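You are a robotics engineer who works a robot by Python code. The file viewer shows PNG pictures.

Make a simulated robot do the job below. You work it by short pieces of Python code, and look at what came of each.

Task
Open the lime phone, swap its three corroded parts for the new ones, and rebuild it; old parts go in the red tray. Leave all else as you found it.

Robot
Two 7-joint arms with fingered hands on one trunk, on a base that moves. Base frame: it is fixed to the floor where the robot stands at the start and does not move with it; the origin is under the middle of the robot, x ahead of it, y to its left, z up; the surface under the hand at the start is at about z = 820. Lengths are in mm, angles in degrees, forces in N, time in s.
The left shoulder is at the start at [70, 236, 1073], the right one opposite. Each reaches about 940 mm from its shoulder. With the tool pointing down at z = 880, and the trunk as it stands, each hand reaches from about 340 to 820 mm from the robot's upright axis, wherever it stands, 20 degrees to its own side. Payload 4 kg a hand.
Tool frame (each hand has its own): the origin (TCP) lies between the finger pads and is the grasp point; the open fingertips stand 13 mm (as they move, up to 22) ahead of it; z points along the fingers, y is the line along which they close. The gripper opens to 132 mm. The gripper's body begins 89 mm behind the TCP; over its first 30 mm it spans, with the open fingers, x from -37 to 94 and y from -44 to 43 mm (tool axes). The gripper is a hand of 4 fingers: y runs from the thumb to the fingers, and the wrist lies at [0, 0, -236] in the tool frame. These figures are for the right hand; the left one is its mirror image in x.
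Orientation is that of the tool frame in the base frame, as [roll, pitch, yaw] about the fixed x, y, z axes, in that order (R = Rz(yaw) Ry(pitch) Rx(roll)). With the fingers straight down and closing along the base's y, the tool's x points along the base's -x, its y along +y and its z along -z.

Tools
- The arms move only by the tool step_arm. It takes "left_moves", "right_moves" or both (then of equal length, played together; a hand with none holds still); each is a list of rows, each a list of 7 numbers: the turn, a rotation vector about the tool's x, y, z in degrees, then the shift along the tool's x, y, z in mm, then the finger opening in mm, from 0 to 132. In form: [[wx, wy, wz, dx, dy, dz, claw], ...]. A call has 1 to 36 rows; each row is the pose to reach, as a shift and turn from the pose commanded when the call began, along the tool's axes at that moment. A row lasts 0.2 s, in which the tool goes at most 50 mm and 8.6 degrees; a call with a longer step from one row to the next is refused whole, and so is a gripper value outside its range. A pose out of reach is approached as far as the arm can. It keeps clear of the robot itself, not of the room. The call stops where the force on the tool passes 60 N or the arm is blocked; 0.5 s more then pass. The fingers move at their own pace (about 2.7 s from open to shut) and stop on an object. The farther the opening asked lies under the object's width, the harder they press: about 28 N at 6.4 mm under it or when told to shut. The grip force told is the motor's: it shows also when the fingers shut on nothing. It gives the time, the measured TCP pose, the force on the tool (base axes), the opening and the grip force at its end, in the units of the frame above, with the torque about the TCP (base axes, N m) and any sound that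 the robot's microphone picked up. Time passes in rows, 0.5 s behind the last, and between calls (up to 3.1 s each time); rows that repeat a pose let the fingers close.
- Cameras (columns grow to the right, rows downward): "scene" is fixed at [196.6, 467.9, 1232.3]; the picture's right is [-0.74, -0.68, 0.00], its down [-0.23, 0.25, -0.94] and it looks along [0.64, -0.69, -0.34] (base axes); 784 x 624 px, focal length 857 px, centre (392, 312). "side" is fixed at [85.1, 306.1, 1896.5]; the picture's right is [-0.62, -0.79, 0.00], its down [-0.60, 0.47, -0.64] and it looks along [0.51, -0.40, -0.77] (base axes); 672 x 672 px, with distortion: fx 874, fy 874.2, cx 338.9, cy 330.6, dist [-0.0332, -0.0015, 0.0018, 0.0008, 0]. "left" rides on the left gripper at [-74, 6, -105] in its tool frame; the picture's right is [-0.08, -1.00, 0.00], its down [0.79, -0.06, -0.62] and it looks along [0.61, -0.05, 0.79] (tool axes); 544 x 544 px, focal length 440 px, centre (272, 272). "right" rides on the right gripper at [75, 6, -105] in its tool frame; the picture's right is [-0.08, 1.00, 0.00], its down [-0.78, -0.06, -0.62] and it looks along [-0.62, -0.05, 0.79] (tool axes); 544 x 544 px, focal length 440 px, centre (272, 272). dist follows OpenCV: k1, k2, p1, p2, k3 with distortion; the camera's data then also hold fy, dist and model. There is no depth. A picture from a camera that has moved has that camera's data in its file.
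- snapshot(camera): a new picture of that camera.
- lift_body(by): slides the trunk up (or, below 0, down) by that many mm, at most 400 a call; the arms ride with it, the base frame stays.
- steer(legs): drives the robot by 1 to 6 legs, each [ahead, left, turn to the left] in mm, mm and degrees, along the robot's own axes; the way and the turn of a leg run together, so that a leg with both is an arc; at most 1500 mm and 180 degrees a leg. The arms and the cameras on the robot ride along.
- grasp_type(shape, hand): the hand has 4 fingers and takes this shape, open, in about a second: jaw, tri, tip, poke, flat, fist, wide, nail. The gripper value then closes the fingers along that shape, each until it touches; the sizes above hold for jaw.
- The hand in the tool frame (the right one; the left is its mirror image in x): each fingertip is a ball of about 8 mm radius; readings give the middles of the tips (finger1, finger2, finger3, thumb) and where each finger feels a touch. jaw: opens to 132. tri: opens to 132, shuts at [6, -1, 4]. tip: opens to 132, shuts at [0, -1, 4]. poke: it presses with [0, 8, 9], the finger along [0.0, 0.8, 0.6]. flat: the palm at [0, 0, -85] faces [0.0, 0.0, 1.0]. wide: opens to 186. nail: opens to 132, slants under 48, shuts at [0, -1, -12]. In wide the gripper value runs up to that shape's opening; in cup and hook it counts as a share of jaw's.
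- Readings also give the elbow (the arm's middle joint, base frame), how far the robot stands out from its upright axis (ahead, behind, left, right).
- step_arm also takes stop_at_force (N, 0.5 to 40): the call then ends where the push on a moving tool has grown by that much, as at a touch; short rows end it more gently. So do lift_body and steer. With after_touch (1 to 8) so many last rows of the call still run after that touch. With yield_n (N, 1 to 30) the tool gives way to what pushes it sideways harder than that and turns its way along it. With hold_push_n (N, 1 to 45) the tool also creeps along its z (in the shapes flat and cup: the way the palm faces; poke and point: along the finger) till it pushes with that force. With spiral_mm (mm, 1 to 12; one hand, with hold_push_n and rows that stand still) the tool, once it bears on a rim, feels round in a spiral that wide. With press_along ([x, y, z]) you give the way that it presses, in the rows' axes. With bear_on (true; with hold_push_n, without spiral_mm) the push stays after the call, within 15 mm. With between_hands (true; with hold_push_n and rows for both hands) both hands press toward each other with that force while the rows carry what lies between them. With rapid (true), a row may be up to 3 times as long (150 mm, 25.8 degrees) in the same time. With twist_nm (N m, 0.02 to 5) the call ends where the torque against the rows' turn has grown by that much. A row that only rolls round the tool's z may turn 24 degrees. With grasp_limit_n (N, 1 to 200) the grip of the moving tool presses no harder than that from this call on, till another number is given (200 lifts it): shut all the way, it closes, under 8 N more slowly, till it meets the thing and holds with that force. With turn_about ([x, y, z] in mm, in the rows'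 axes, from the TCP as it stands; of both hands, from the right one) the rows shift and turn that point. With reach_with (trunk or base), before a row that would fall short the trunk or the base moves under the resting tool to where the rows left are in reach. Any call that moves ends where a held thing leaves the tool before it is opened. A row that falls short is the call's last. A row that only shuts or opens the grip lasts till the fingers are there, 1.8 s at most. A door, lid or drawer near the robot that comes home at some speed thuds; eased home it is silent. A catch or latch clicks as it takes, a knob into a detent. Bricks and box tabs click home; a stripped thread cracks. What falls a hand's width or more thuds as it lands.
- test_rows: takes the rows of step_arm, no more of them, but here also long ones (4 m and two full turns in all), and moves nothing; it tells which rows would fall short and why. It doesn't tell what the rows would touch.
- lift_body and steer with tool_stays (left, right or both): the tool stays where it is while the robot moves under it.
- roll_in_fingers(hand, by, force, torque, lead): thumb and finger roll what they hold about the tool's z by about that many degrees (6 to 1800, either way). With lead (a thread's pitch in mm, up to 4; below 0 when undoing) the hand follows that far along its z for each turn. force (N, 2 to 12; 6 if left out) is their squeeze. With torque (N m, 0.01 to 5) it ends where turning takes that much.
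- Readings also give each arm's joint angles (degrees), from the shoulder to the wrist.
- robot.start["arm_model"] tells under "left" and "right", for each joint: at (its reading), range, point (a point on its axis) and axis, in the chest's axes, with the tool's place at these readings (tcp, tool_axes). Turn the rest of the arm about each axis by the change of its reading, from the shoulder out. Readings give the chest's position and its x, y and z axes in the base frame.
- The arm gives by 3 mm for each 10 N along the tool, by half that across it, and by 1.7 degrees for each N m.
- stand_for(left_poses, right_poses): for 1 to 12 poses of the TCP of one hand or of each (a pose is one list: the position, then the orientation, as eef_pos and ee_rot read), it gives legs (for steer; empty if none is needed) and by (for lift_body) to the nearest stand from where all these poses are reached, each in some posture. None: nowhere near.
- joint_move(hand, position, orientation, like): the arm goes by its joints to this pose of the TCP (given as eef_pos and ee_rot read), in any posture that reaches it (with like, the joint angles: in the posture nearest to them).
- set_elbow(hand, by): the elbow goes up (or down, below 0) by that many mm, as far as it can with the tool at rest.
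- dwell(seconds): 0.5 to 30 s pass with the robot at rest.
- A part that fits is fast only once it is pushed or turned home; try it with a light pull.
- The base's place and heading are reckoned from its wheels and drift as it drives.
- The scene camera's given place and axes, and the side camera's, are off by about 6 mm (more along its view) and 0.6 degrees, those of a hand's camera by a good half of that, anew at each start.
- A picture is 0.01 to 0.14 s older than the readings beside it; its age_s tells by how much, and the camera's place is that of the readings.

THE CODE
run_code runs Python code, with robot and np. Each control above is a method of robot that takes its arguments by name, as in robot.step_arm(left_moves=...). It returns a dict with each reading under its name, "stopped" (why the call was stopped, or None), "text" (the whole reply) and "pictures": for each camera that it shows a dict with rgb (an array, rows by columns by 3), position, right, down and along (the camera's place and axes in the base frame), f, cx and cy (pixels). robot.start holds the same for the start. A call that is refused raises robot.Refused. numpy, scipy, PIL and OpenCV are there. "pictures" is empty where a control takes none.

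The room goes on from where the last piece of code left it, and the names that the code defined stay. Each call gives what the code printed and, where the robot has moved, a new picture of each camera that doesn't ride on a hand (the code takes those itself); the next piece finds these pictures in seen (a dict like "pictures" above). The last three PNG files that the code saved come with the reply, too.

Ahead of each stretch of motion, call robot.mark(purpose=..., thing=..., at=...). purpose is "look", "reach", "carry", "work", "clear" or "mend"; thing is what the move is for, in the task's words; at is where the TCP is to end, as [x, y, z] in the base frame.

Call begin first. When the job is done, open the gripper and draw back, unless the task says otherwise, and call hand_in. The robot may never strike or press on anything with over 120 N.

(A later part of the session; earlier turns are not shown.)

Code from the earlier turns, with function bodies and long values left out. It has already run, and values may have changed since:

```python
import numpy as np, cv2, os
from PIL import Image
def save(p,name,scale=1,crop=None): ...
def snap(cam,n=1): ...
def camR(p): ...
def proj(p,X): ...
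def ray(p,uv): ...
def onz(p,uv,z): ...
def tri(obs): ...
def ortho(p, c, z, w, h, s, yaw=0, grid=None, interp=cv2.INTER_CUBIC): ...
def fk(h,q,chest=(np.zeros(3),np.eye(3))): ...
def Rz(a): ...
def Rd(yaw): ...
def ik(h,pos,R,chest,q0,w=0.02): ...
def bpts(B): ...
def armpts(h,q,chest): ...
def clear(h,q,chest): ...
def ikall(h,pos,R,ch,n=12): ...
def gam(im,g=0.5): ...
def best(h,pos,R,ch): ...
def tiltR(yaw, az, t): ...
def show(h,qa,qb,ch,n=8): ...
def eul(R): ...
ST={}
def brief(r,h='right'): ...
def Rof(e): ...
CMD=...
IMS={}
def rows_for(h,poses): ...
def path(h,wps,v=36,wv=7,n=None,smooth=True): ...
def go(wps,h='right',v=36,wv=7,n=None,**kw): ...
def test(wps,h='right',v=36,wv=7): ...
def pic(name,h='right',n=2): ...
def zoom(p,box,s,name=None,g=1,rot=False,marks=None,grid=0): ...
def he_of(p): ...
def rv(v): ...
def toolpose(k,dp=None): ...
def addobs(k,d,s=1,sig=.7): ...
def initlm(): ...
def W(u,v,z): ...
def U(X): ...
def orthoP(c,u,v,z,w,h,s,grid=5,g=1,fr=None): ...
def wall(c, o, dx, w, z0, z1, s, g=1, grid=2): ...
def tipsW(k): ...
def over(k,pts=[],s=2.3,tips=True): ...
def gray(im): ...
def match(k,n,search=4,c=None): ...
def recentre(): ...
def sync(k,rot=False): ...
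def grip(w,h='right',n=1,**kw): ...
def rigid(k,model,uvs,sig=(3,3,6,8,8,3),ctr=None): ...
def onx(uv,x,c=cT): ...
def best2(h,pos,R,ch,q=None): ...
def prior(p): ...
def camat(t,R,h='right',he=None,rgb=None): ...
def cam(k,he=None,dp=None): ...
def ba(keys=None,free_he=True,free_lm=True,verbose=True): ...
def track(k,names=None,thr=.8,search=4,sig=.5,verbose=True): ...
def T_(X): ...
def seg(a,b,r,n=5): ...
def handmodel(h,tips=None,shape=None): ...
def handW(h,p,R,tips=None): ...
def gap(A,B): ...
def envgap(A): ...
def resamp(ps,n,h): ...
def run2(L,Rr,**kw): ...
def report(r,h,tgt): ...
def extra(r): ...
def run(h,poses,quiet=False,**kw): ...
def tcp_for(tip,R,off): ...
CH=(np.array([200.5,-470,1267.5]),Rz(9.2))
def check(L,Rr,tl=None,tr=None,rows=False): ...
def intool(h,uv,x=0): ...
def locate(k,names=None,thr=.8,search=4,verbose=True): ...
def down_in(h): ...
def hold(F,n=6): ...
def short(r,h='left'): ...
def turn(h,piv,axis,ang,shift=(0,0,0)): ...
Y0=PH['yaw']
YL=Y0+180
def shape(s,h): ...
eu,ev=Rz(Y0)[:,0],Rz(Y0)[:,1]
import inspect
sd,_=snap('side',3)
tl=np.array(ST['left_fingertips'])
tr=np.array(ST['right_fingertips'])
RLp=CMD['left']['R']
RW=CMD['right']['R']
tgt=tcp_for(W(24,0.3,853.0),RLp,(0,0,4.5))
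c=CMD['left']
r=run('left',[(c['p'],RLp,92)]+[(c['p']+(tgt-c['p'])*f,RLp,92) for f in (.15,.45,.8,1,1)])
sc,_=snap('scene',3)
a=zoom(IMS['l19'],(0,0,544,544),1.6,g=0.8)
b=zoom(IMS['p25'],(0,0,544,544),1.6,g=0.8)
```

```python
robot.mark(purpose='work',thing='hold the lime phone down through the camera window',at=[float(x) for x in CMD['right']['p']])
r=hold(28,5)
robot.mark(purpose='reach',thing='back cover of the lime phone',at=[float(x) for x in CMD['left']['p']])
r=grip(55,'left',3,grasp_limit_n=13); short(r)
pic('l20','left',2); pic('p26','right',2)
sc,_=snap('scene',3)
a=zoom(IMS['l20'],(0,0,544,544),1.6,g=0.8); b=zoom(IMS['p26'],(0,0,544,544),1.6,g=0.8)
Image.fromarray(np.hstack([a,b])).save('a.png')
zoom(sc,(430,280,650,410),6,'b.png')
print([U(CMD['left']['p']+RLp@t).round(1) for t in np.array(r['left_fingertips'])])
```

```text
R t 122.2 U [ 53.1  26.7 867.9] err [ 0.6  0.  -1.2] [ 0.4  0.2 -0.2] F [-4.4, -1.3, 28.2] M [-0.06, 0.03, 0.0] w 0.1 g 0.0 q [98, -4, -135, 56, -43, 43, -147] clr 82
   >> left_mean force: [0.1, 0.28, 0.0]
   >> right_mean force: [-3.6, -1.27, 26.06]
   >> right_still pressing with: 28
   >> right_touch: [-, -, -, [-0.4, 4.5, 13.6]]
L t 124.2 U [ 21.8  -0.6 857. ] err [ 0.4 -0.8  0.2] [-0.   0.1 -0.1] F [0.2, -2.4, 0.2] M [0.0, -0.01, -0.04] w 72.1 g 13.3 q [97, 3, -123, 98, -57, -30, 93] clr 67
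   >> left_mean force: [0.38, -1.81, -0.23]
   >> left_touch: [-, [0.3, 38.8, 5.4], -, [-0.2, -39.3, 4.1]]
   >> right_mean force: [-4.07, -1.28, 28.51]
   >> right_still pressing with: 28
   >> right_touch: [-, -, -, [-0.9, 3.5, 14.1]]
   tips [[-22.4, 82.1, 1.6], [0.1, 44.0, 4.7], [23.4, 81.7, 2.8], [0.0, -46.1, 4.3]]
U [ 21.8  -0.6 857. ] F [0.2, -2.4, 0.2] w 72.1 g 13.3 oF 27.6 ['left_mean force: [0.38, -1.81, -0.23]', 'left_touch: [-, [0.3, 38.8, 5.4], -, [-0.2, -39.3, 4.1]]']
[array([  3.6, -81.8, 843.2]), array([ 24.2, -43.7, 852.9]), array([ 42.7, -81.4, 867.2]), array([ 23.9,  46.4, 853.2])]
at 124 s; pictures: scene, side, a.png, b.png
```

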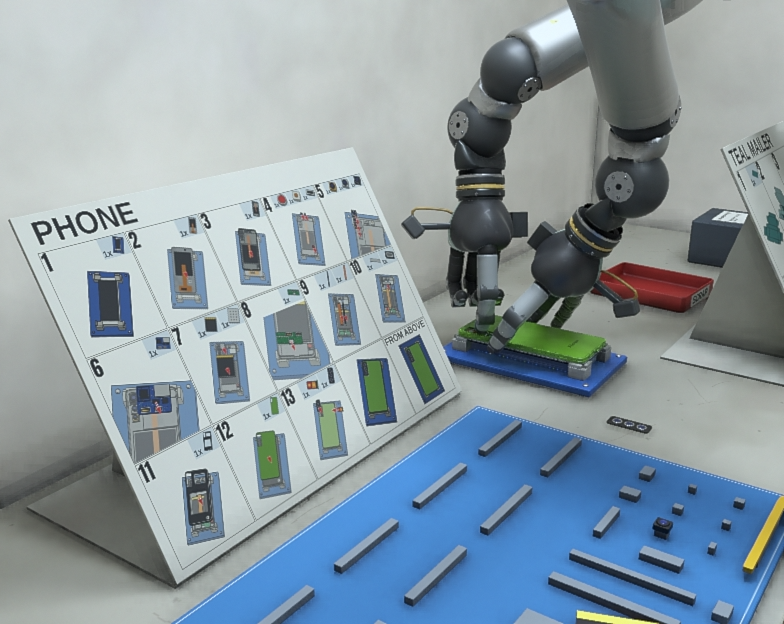

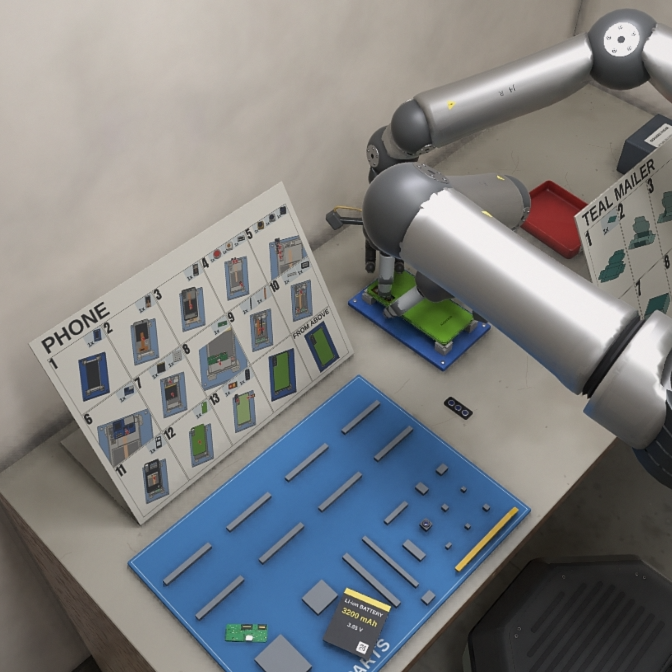

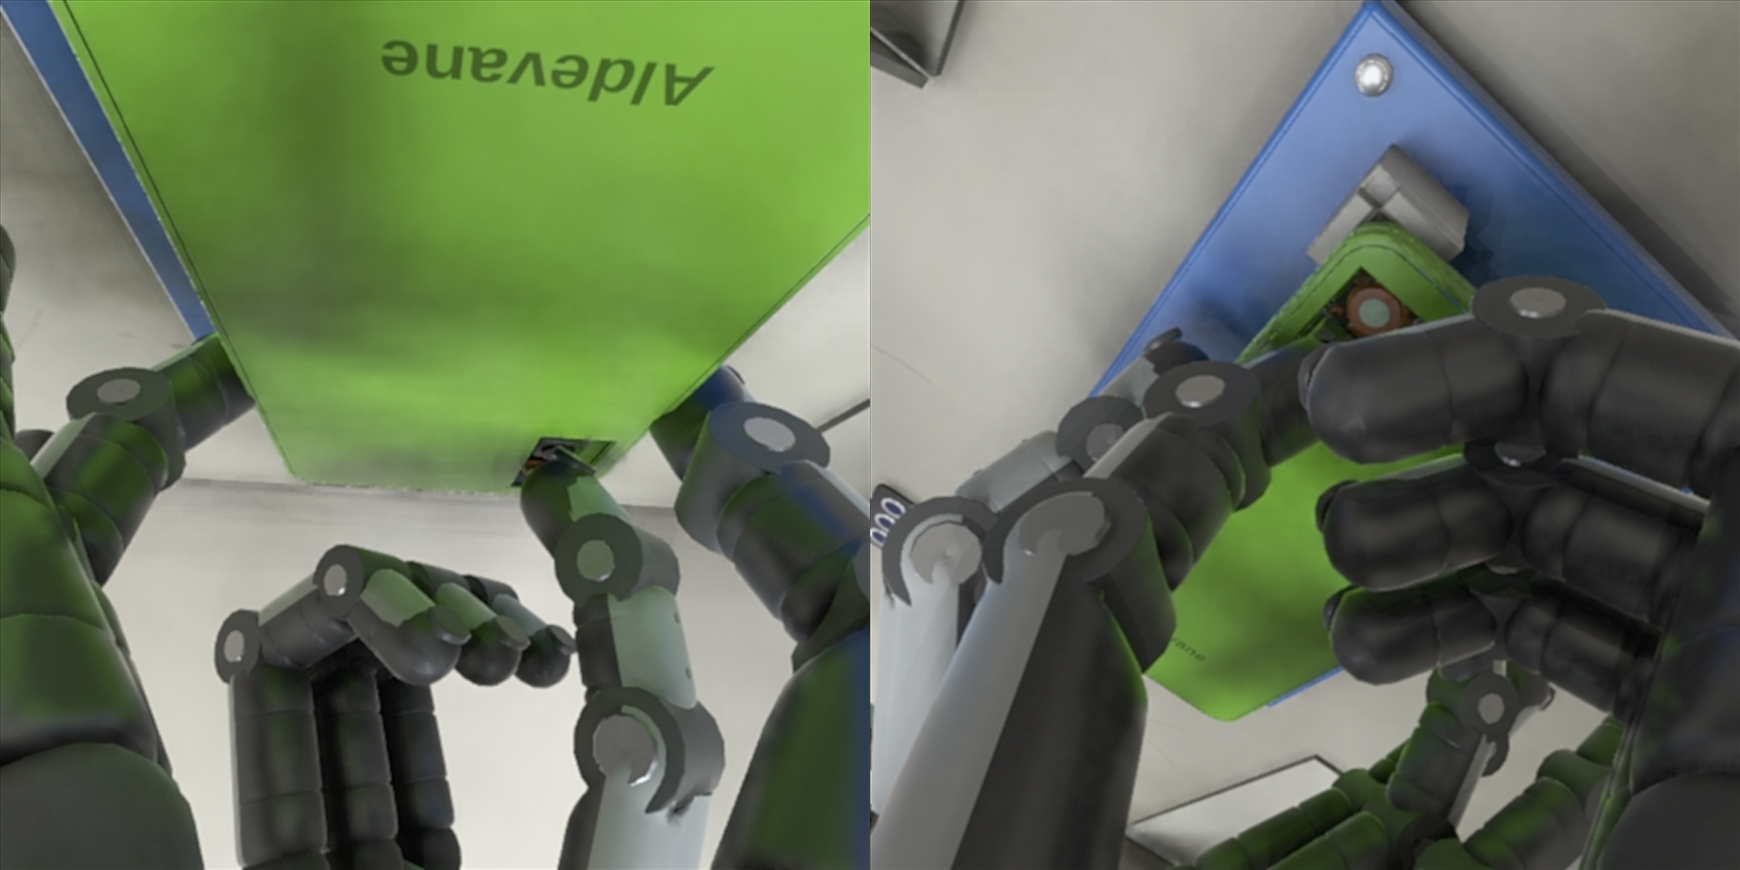

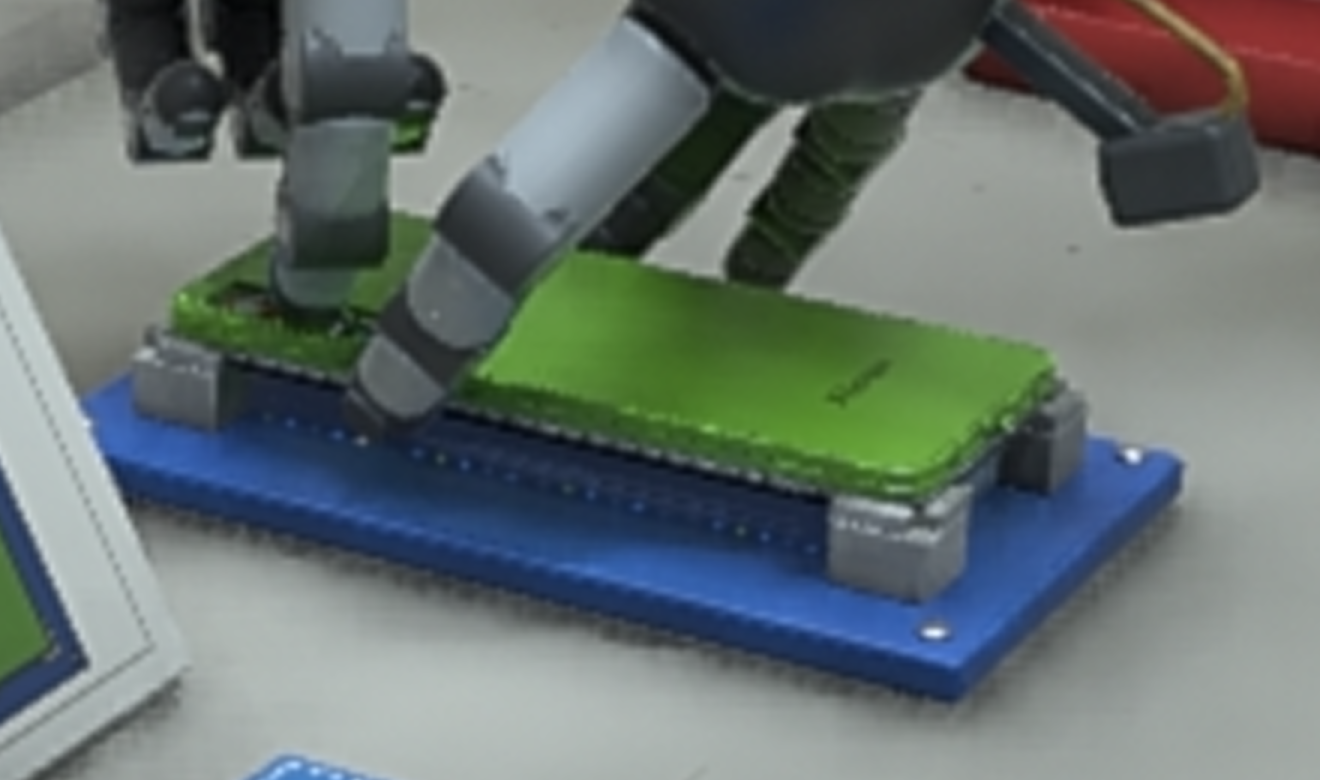

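```python
c=CMD['left']; p0=c['p'].copy()
robot.mark(purpose='work',thing='pull the back cover off its clips',at=[float(x) for x in p0+[0,0,6]])
r=run('left',[(p0+[0,0,k],RLp,55) for k in (1,2,3,4,5,6)],stop_at_force=14); short(r)
print(r['left_fingertips'])
pic('l21','left',2); pic('p27','right',2)
sc,_=snap('scene',3)
a=zoom(IMS['l21'],(0,0,544,544),1.6,g=0.8); b=zoom(IMS['p27'],(0,0,544,544),1.6,g=0.8)
Image.fromarray(np.hstack([a,b])).save('a.png')
zoom(sc,(430,280,650,410),6,'b.png')
```

```text
L t 125.8 U [ 22.1  -0.2 861.8] err [ 0.6 -0.4 -1. ] [-0.   0.3 -0.1] F [1.2, -2.2, -5.7] M [-0.04, 0.03, -0.08] w 83.8 g 12.7 q [97, 3, -123, 98, -58, -29, 93] clr 70
   >> left_touch: [-, [0.0, 39.1, 5.7], -, [0.1, -38.7, 4.4]]
   >> right_still pressing with: 28
   >> right_touch: [-, -, -, [0.6, 2.3, 13.2]]
   >> heard: pop
U [ 22.1  -0.2 861.8] F [1.2, -2.2, -5.7] w 83.8 g 12.7 oF 29.3 ['left_touch: [-, [0.0, 39.1, 5.7], -, [0.1, -38.7, 4.4]]', 'heard: pop']
[[-22.7, 79.1, 3.4], [0.1, 44.0, 4.7], [24.2, 79.8, 2.6], [0.0, -46.1, 4.3]]
at 126 s; pictures: scene, side, a.png, b.png
```

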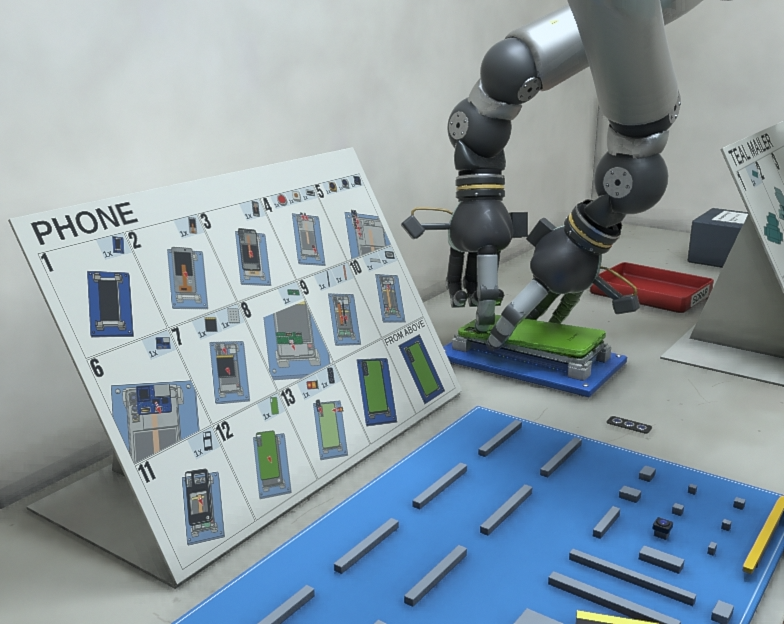

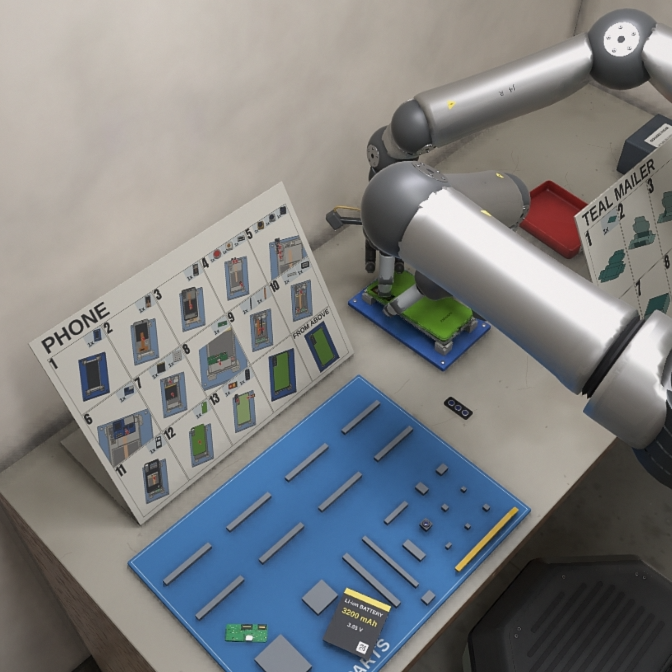

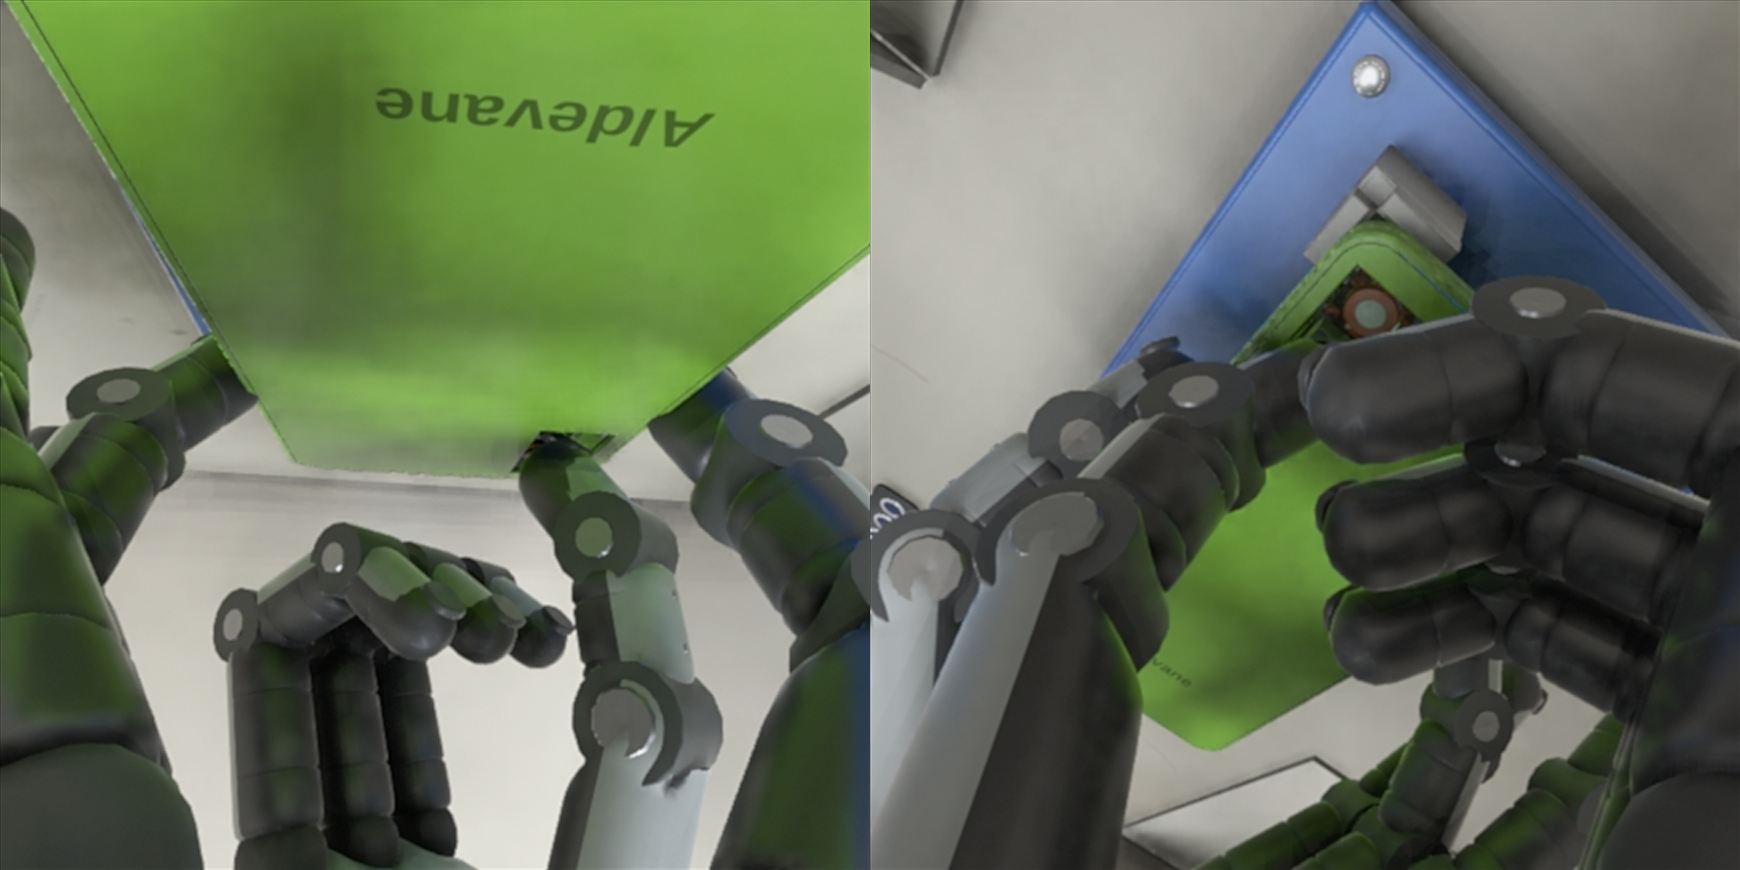

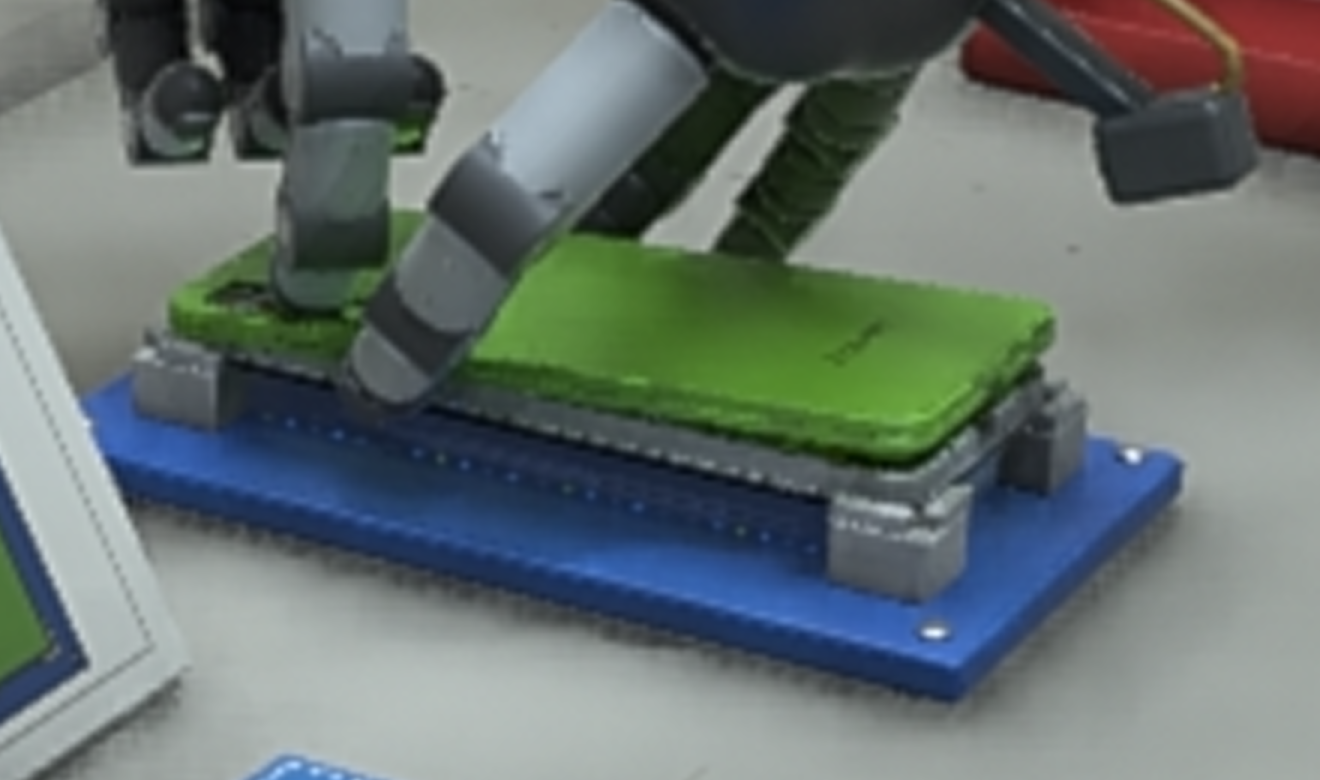

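```python
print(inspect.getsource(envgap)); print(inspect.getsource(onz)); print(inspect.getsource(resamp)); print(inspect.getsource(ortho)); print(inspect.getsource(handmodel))
c=cam('l21')
for uv in [(200,470),(400,482),(660,500),(660,520)]:
    print(U(onz(c,np.array(uv)/1.6,820)).round(0))
sd,_=snap('side',4)
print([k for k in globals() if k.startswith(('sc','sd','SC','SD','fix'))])
Image.fromarray(orthoP(sd,-190,330,830,560,400,2.6,grid=20)).save('a.png')
```

```text
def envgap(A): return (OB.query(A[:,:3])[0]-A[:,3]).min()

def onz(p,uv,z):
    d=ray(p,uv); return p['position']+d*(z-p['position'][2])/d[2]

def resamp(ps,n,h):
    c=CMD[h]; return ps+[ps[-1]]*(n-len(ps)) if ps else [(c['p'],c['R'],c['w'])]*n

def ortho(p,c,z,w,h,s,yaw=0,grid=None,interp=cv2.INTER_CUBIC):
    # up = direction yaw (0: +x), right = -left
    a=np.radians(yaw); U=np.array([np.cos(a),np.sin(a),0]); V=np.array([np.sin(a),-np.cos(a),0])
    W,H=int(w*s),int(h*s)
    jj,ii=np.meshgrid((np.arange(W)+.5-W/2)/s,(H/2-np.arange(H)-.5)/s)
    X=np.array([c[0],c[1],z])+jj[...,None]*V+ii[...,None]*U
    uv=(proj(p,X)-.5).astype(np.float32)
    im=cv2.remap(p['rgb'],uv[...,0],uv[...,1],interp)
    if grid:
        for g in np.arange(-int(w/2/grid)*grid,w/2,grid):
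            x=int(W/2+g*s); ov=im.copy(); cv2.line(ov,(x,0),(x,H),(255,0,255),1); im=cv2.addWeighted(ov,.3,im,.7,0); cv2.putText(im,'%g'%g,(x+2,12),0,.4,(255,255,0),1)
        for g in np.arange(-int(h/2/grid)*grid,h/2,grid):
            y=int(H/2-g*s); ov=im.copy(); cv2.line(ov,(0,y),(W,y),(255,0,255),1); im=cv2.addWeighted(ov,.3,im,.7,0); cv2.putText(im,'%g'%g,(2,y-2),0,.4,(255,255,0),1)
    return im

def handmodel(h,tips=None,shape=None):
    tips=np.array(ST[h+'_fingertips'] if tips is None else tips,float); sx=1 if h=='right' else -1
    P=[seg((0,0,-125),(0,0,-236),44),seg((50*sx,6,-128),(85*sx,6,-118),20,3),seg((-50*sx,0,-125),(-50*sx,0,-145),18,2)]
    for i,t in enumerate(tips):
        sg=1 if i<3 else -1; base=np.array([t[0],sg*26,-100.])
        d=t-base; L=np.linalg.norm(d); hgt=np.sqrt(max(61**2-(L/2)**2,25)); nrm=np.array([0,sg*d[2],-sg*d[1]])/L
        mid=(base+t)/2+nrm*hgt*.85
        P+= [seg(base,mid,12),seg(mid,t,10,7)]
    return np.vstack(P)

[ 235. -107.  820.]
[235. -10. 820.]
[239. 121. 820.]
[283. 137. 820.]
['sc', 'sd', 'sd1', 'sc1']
at 126 s; pictures: a.png
```

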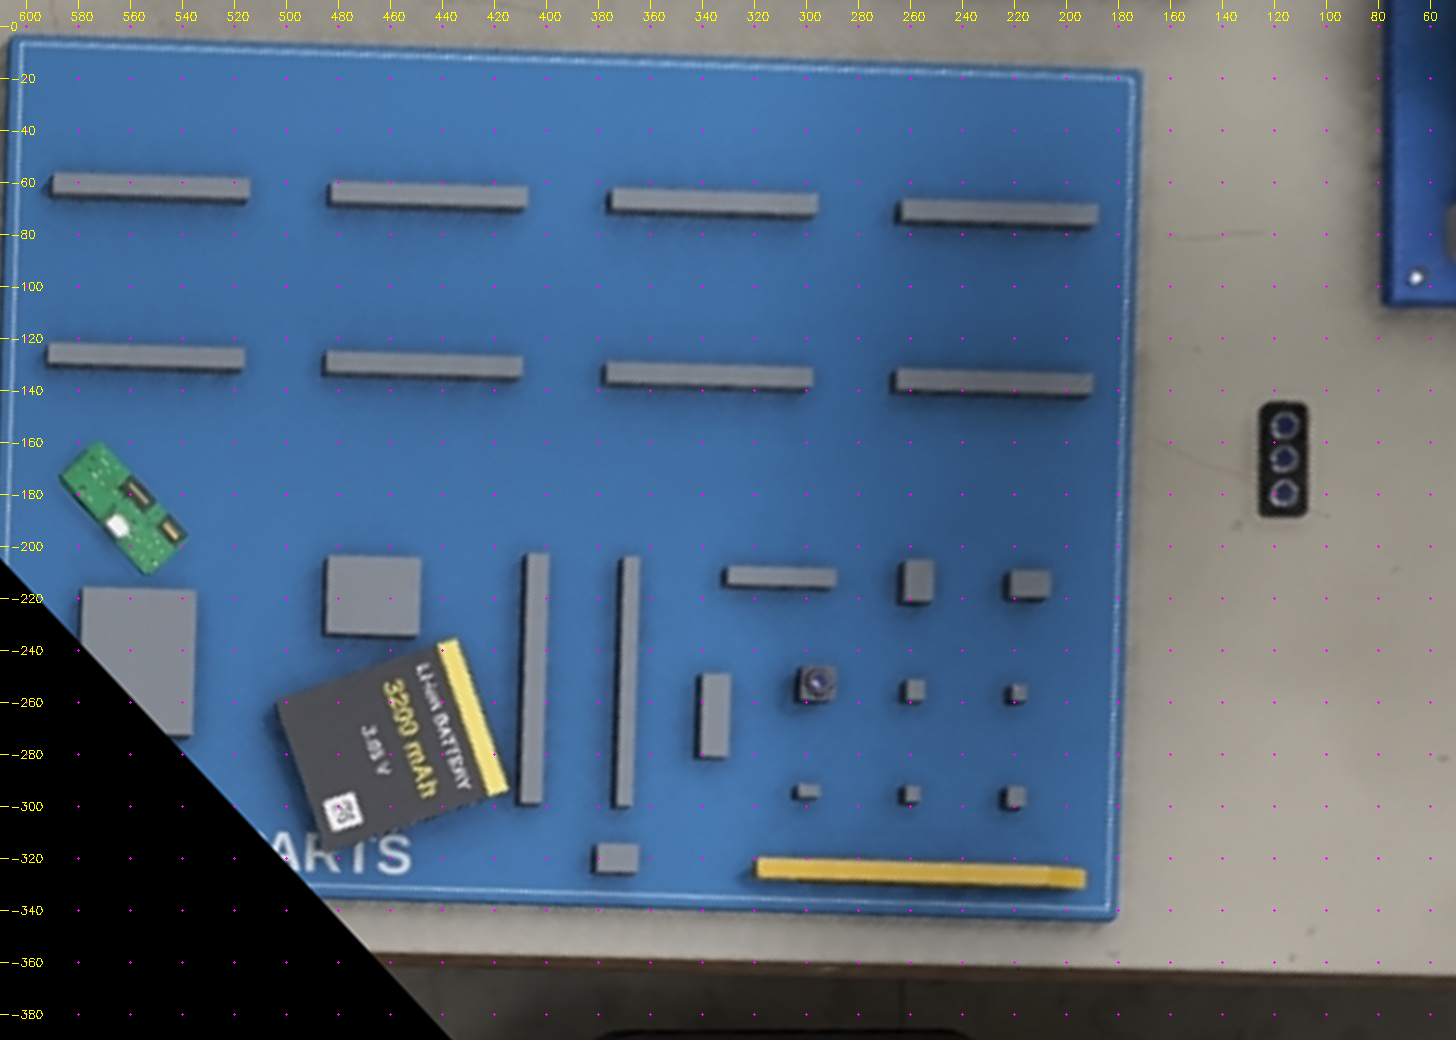

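```python
c=CMD['right']; pr=np.array(ST['right_eef_pos'])
tl=np.array(ST['left_fingertips'])
tgt=W(100,-5,945)
RLv=Rd(YL); pv=tcp_for(W(24,0.3,858),RLv,(0,0,4.5))
for t in [W(100,-5,945),W(110,0,930),W(110,20,940),W(120,0,935)]:
    A=handW('left',pv+[0,0,15],RLv,tl); B=handW('right',t,RW,tr)
    print(U(t),round(gap(A,B)),round(envgap(B)),'max u',(np.array([U(x) for x in B[:,:3]])[:,0]+B[:,3]).max().round(), best2('right',t,RW,CH,ST['right_joint angles']))
```

```text
[100.  -5. 945.] -13 86 max u 207.0 (array([  99.69,   -7.78, -137.1 ,   39.46,  -55.85,   57.07, -162.56]), np.float64(0.00811374164649463))
[110.  -0. 930.] -2 87 max u 217.0 (array([  97.68,  -10.45, -143.96,   35.58,  -47.37,   61.93, -156.61]), np.float64(0.010069805126825645))
[110.  20. 940.] 7 66 max u 217.0 (array([  97.64,  -13.35, -145.67,   32.68,  -46.39,   64.73, -154.41]), np.float64(0.016391947081393545))
[120.   0. 935.] 6 89 max u 227.0 (array([  95.59,  -12.73, -146.  ,   28.72,  -49.94,   65.57, -159.95]), np.float64(2.75219455100115))
at 126 s; pictures: none, as the robot has not moved
```

```python
pr=np.array(ST['right_eef_pos']); tgt=W(75,27,915)
robot.mark(purpose='clear',thing='lime phone (hold-down through the window)',at=[float(x) for x in tgt])
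# rows are relative to the pose commanded (about 8 mm deeper than read)
CMD['right']['p']=pr-np.array([0,0,8.]); 
r=go([(pr+[0,0,14],RW,0),(tgt,RW,0)],'right',v=14)
short(r)
pic('l22','left',2); pic('p28','right',2)
sc,_=snap('scene',3)
a=zoom(IMS['l22'],(0,0,544,544),1.6,g=0.8); b=zoom(IMS['p28'],(0,0,544,544),1.6,g=0.8)
Image.fromarray(np.hstack([a,b])).save('a.png')
zoom(sc,(430,280,650,410),6,'b.png')
```

```text
R t 127.7 U [ 75.8  26.9 909.4] err [ 0.9  0.  -5.6] [ 0.1  0.  -0.3] F [-0.1, -0.4, 0.0] M [-0.01, -0.02, -0.03] w 0.1 g 0.1 q [101, -6, -137, 52, -44, 50, -148] clr 79
   >> left_touch: [-, [0.1, 38.8, 5.2], -, [0.1, -38.3, 3.7]]
U [ 22.9   0.9 862.3] F [-0.3, -2.6, -1.0] w 83.8 g 12.7 oF 0.0 ['left_touch: [-, [0.1, 38.8, 5.2], -, [0.1, -38.3, 3.7]]']
at 128 s; pictures: scene, side, a.png, b.png
```

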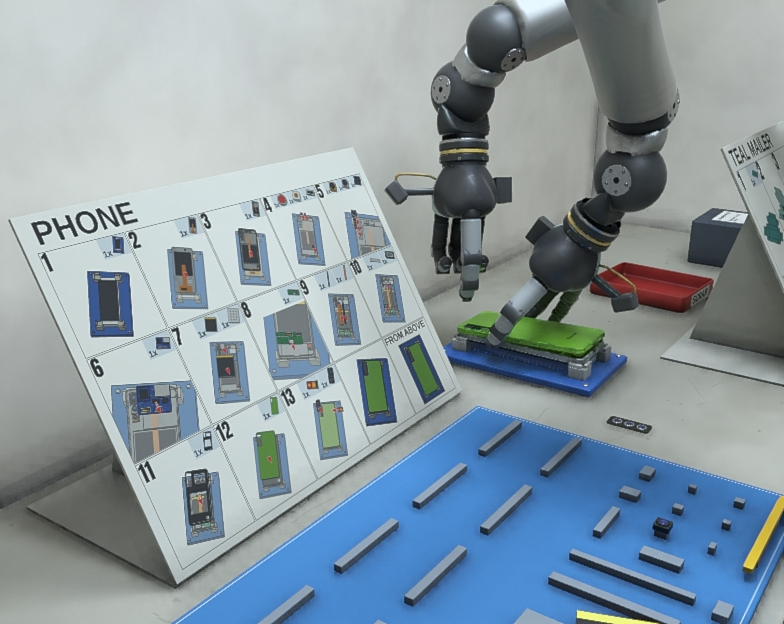

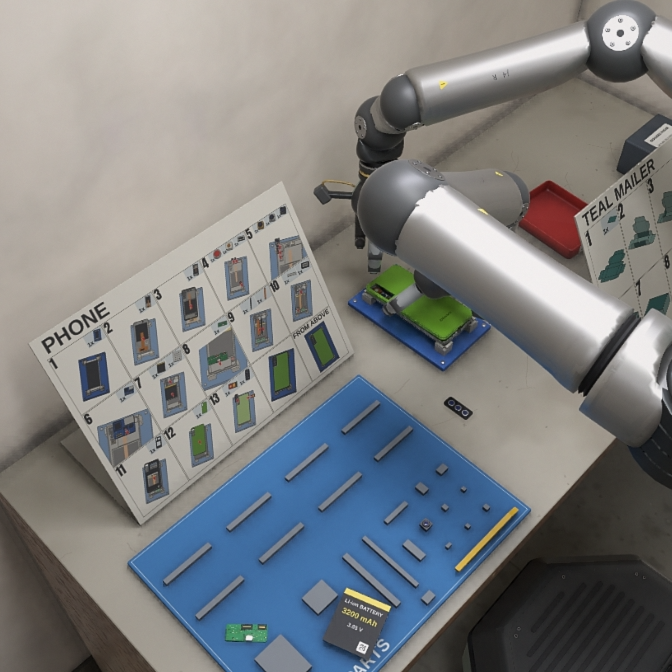

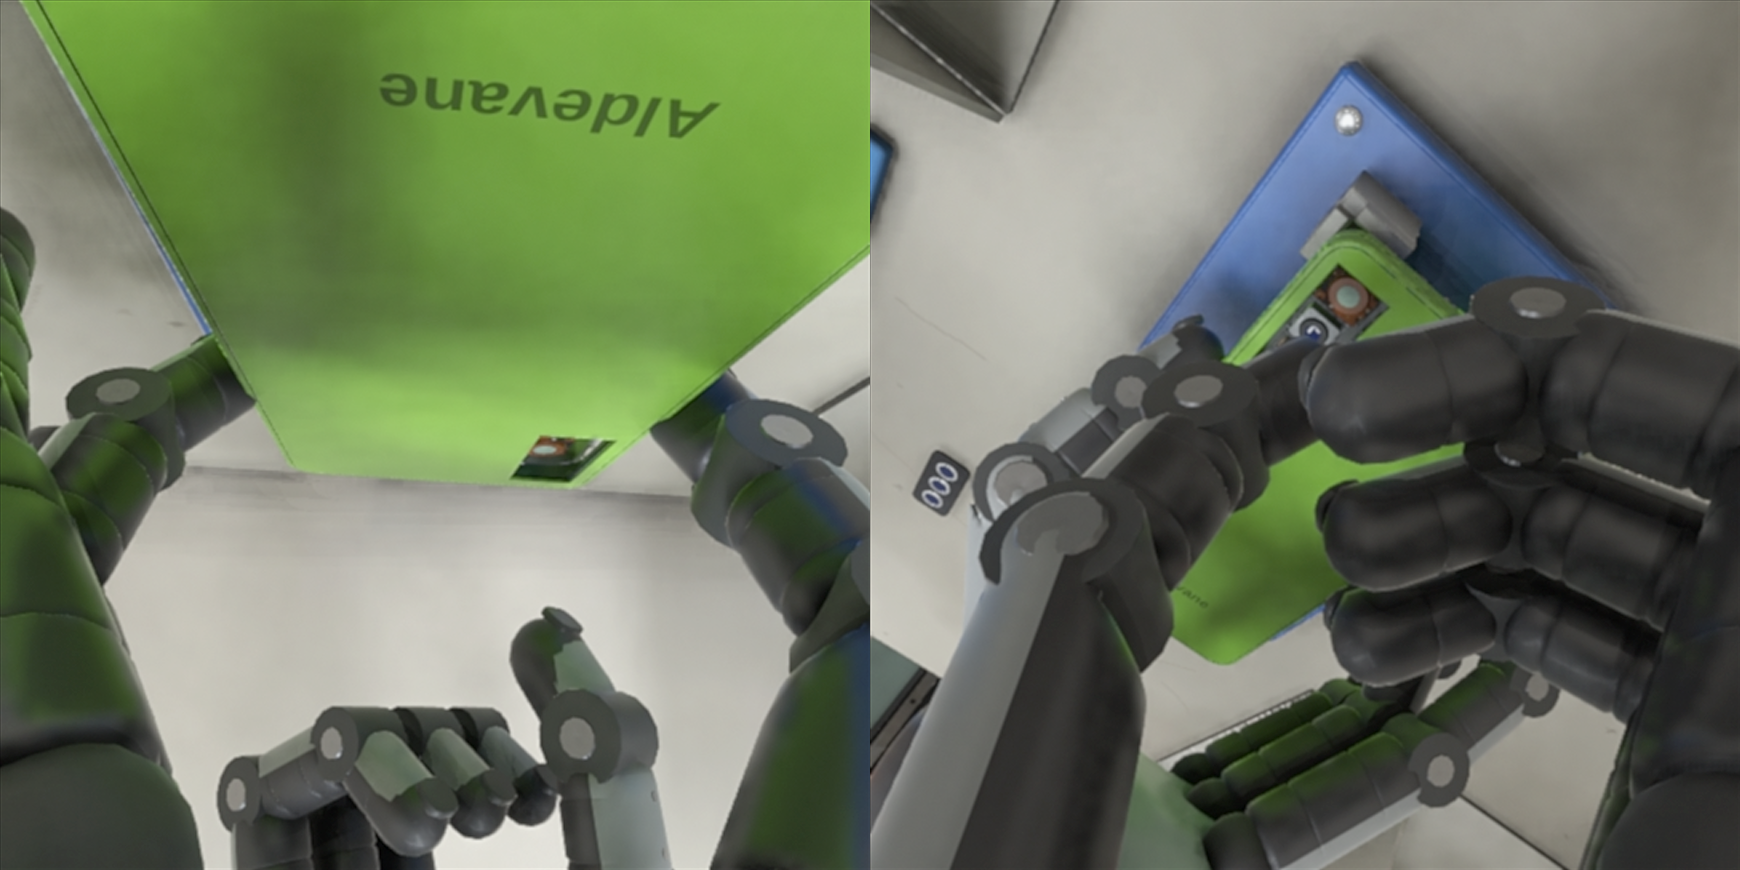

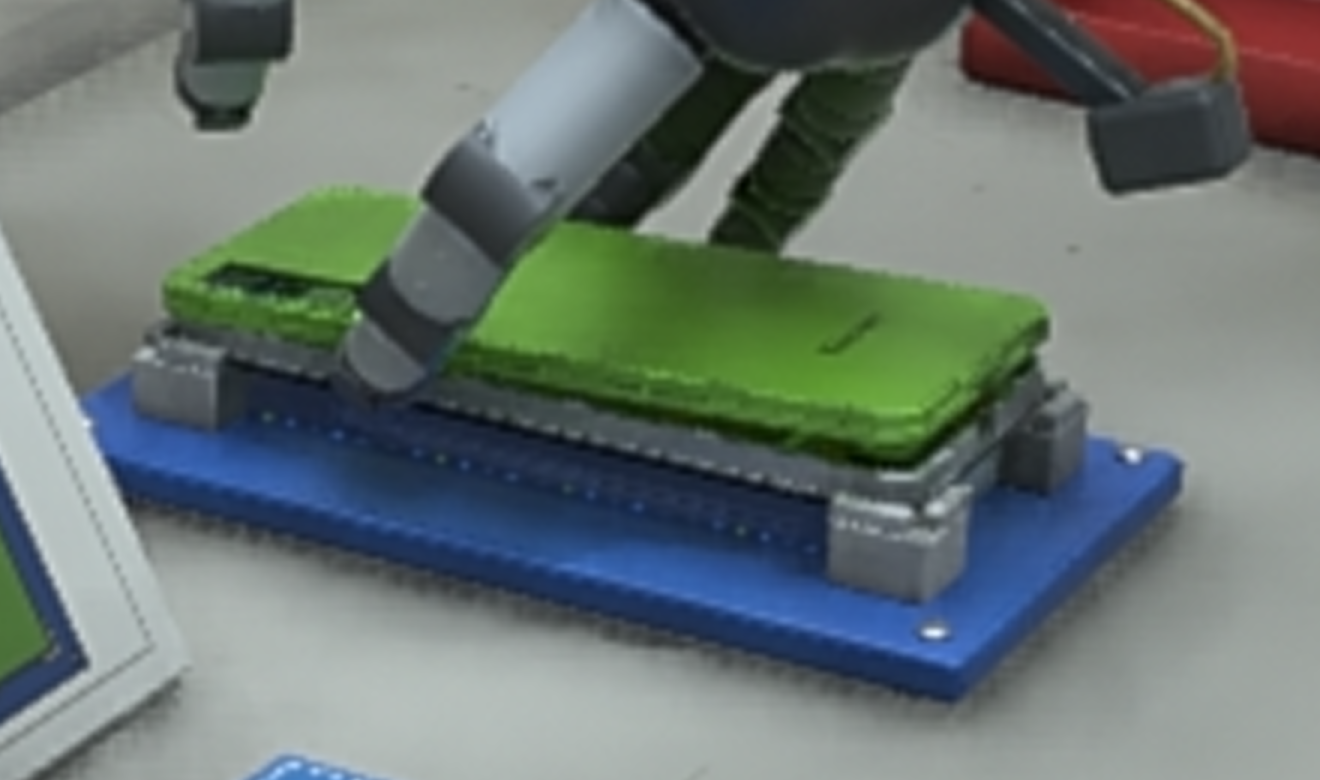

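```python
CMD['right']['p']=np.array(ST['right_eef_pos'])
c=CMD['left']; tipc=c['p']+RLp@np.array([0,0,4.5])
R2=tiltR(YL,Y0,35)
p2=tcp_for(tipc+[0,0,5]-0.8*ev,R2,(0,0,4.5))
robot.mark(purpose='carry',thing='back cover',at=[float(x) for x in p2])
r=go([(p2,R2,55)],'left',n=4,stop_at_force=4); short(r)
pic('l23','left',2); pic('p29','right',2)
sc,_=snap('scene',3)
a=zoom(IMS['l23'],(0,0,544,544),1.6,g=0.8); b=zoom(IMS['p29'],(0,0,544,544),1.6,g=0.8)
Image.fromarray(np.hstack([a,b])).save('a.png')
zoom(sc,(430,280,650,410),6,'b.png')
```

```text
L t 129.3 U [ 24.2   2.  867.6] err [ 2.4  2.9 -0.1] [-0.1  0.4 -0.4] F [0.9, -1.3, -0.1] M [0.0, 0.02, -0.01] w 83.5 g 12.4 q [98, 3, -123, 100, -59, -32, 94] clr 67
   >> left_touch: [-, [0.6, 37.7, 4.1], -, [0.1, -40.2, 3.4]]
U [ 24.2   2.  867.6] F [0.9, -1.3, -0.1] w 83.5 g 12.4 oF -0.2 ['left_touch: [-, [0.6, 37.7, 4.1], -, [0.1, -40.2, 3.4]]']
at 129 s; pictures: scene, side, a.png, b.png
```

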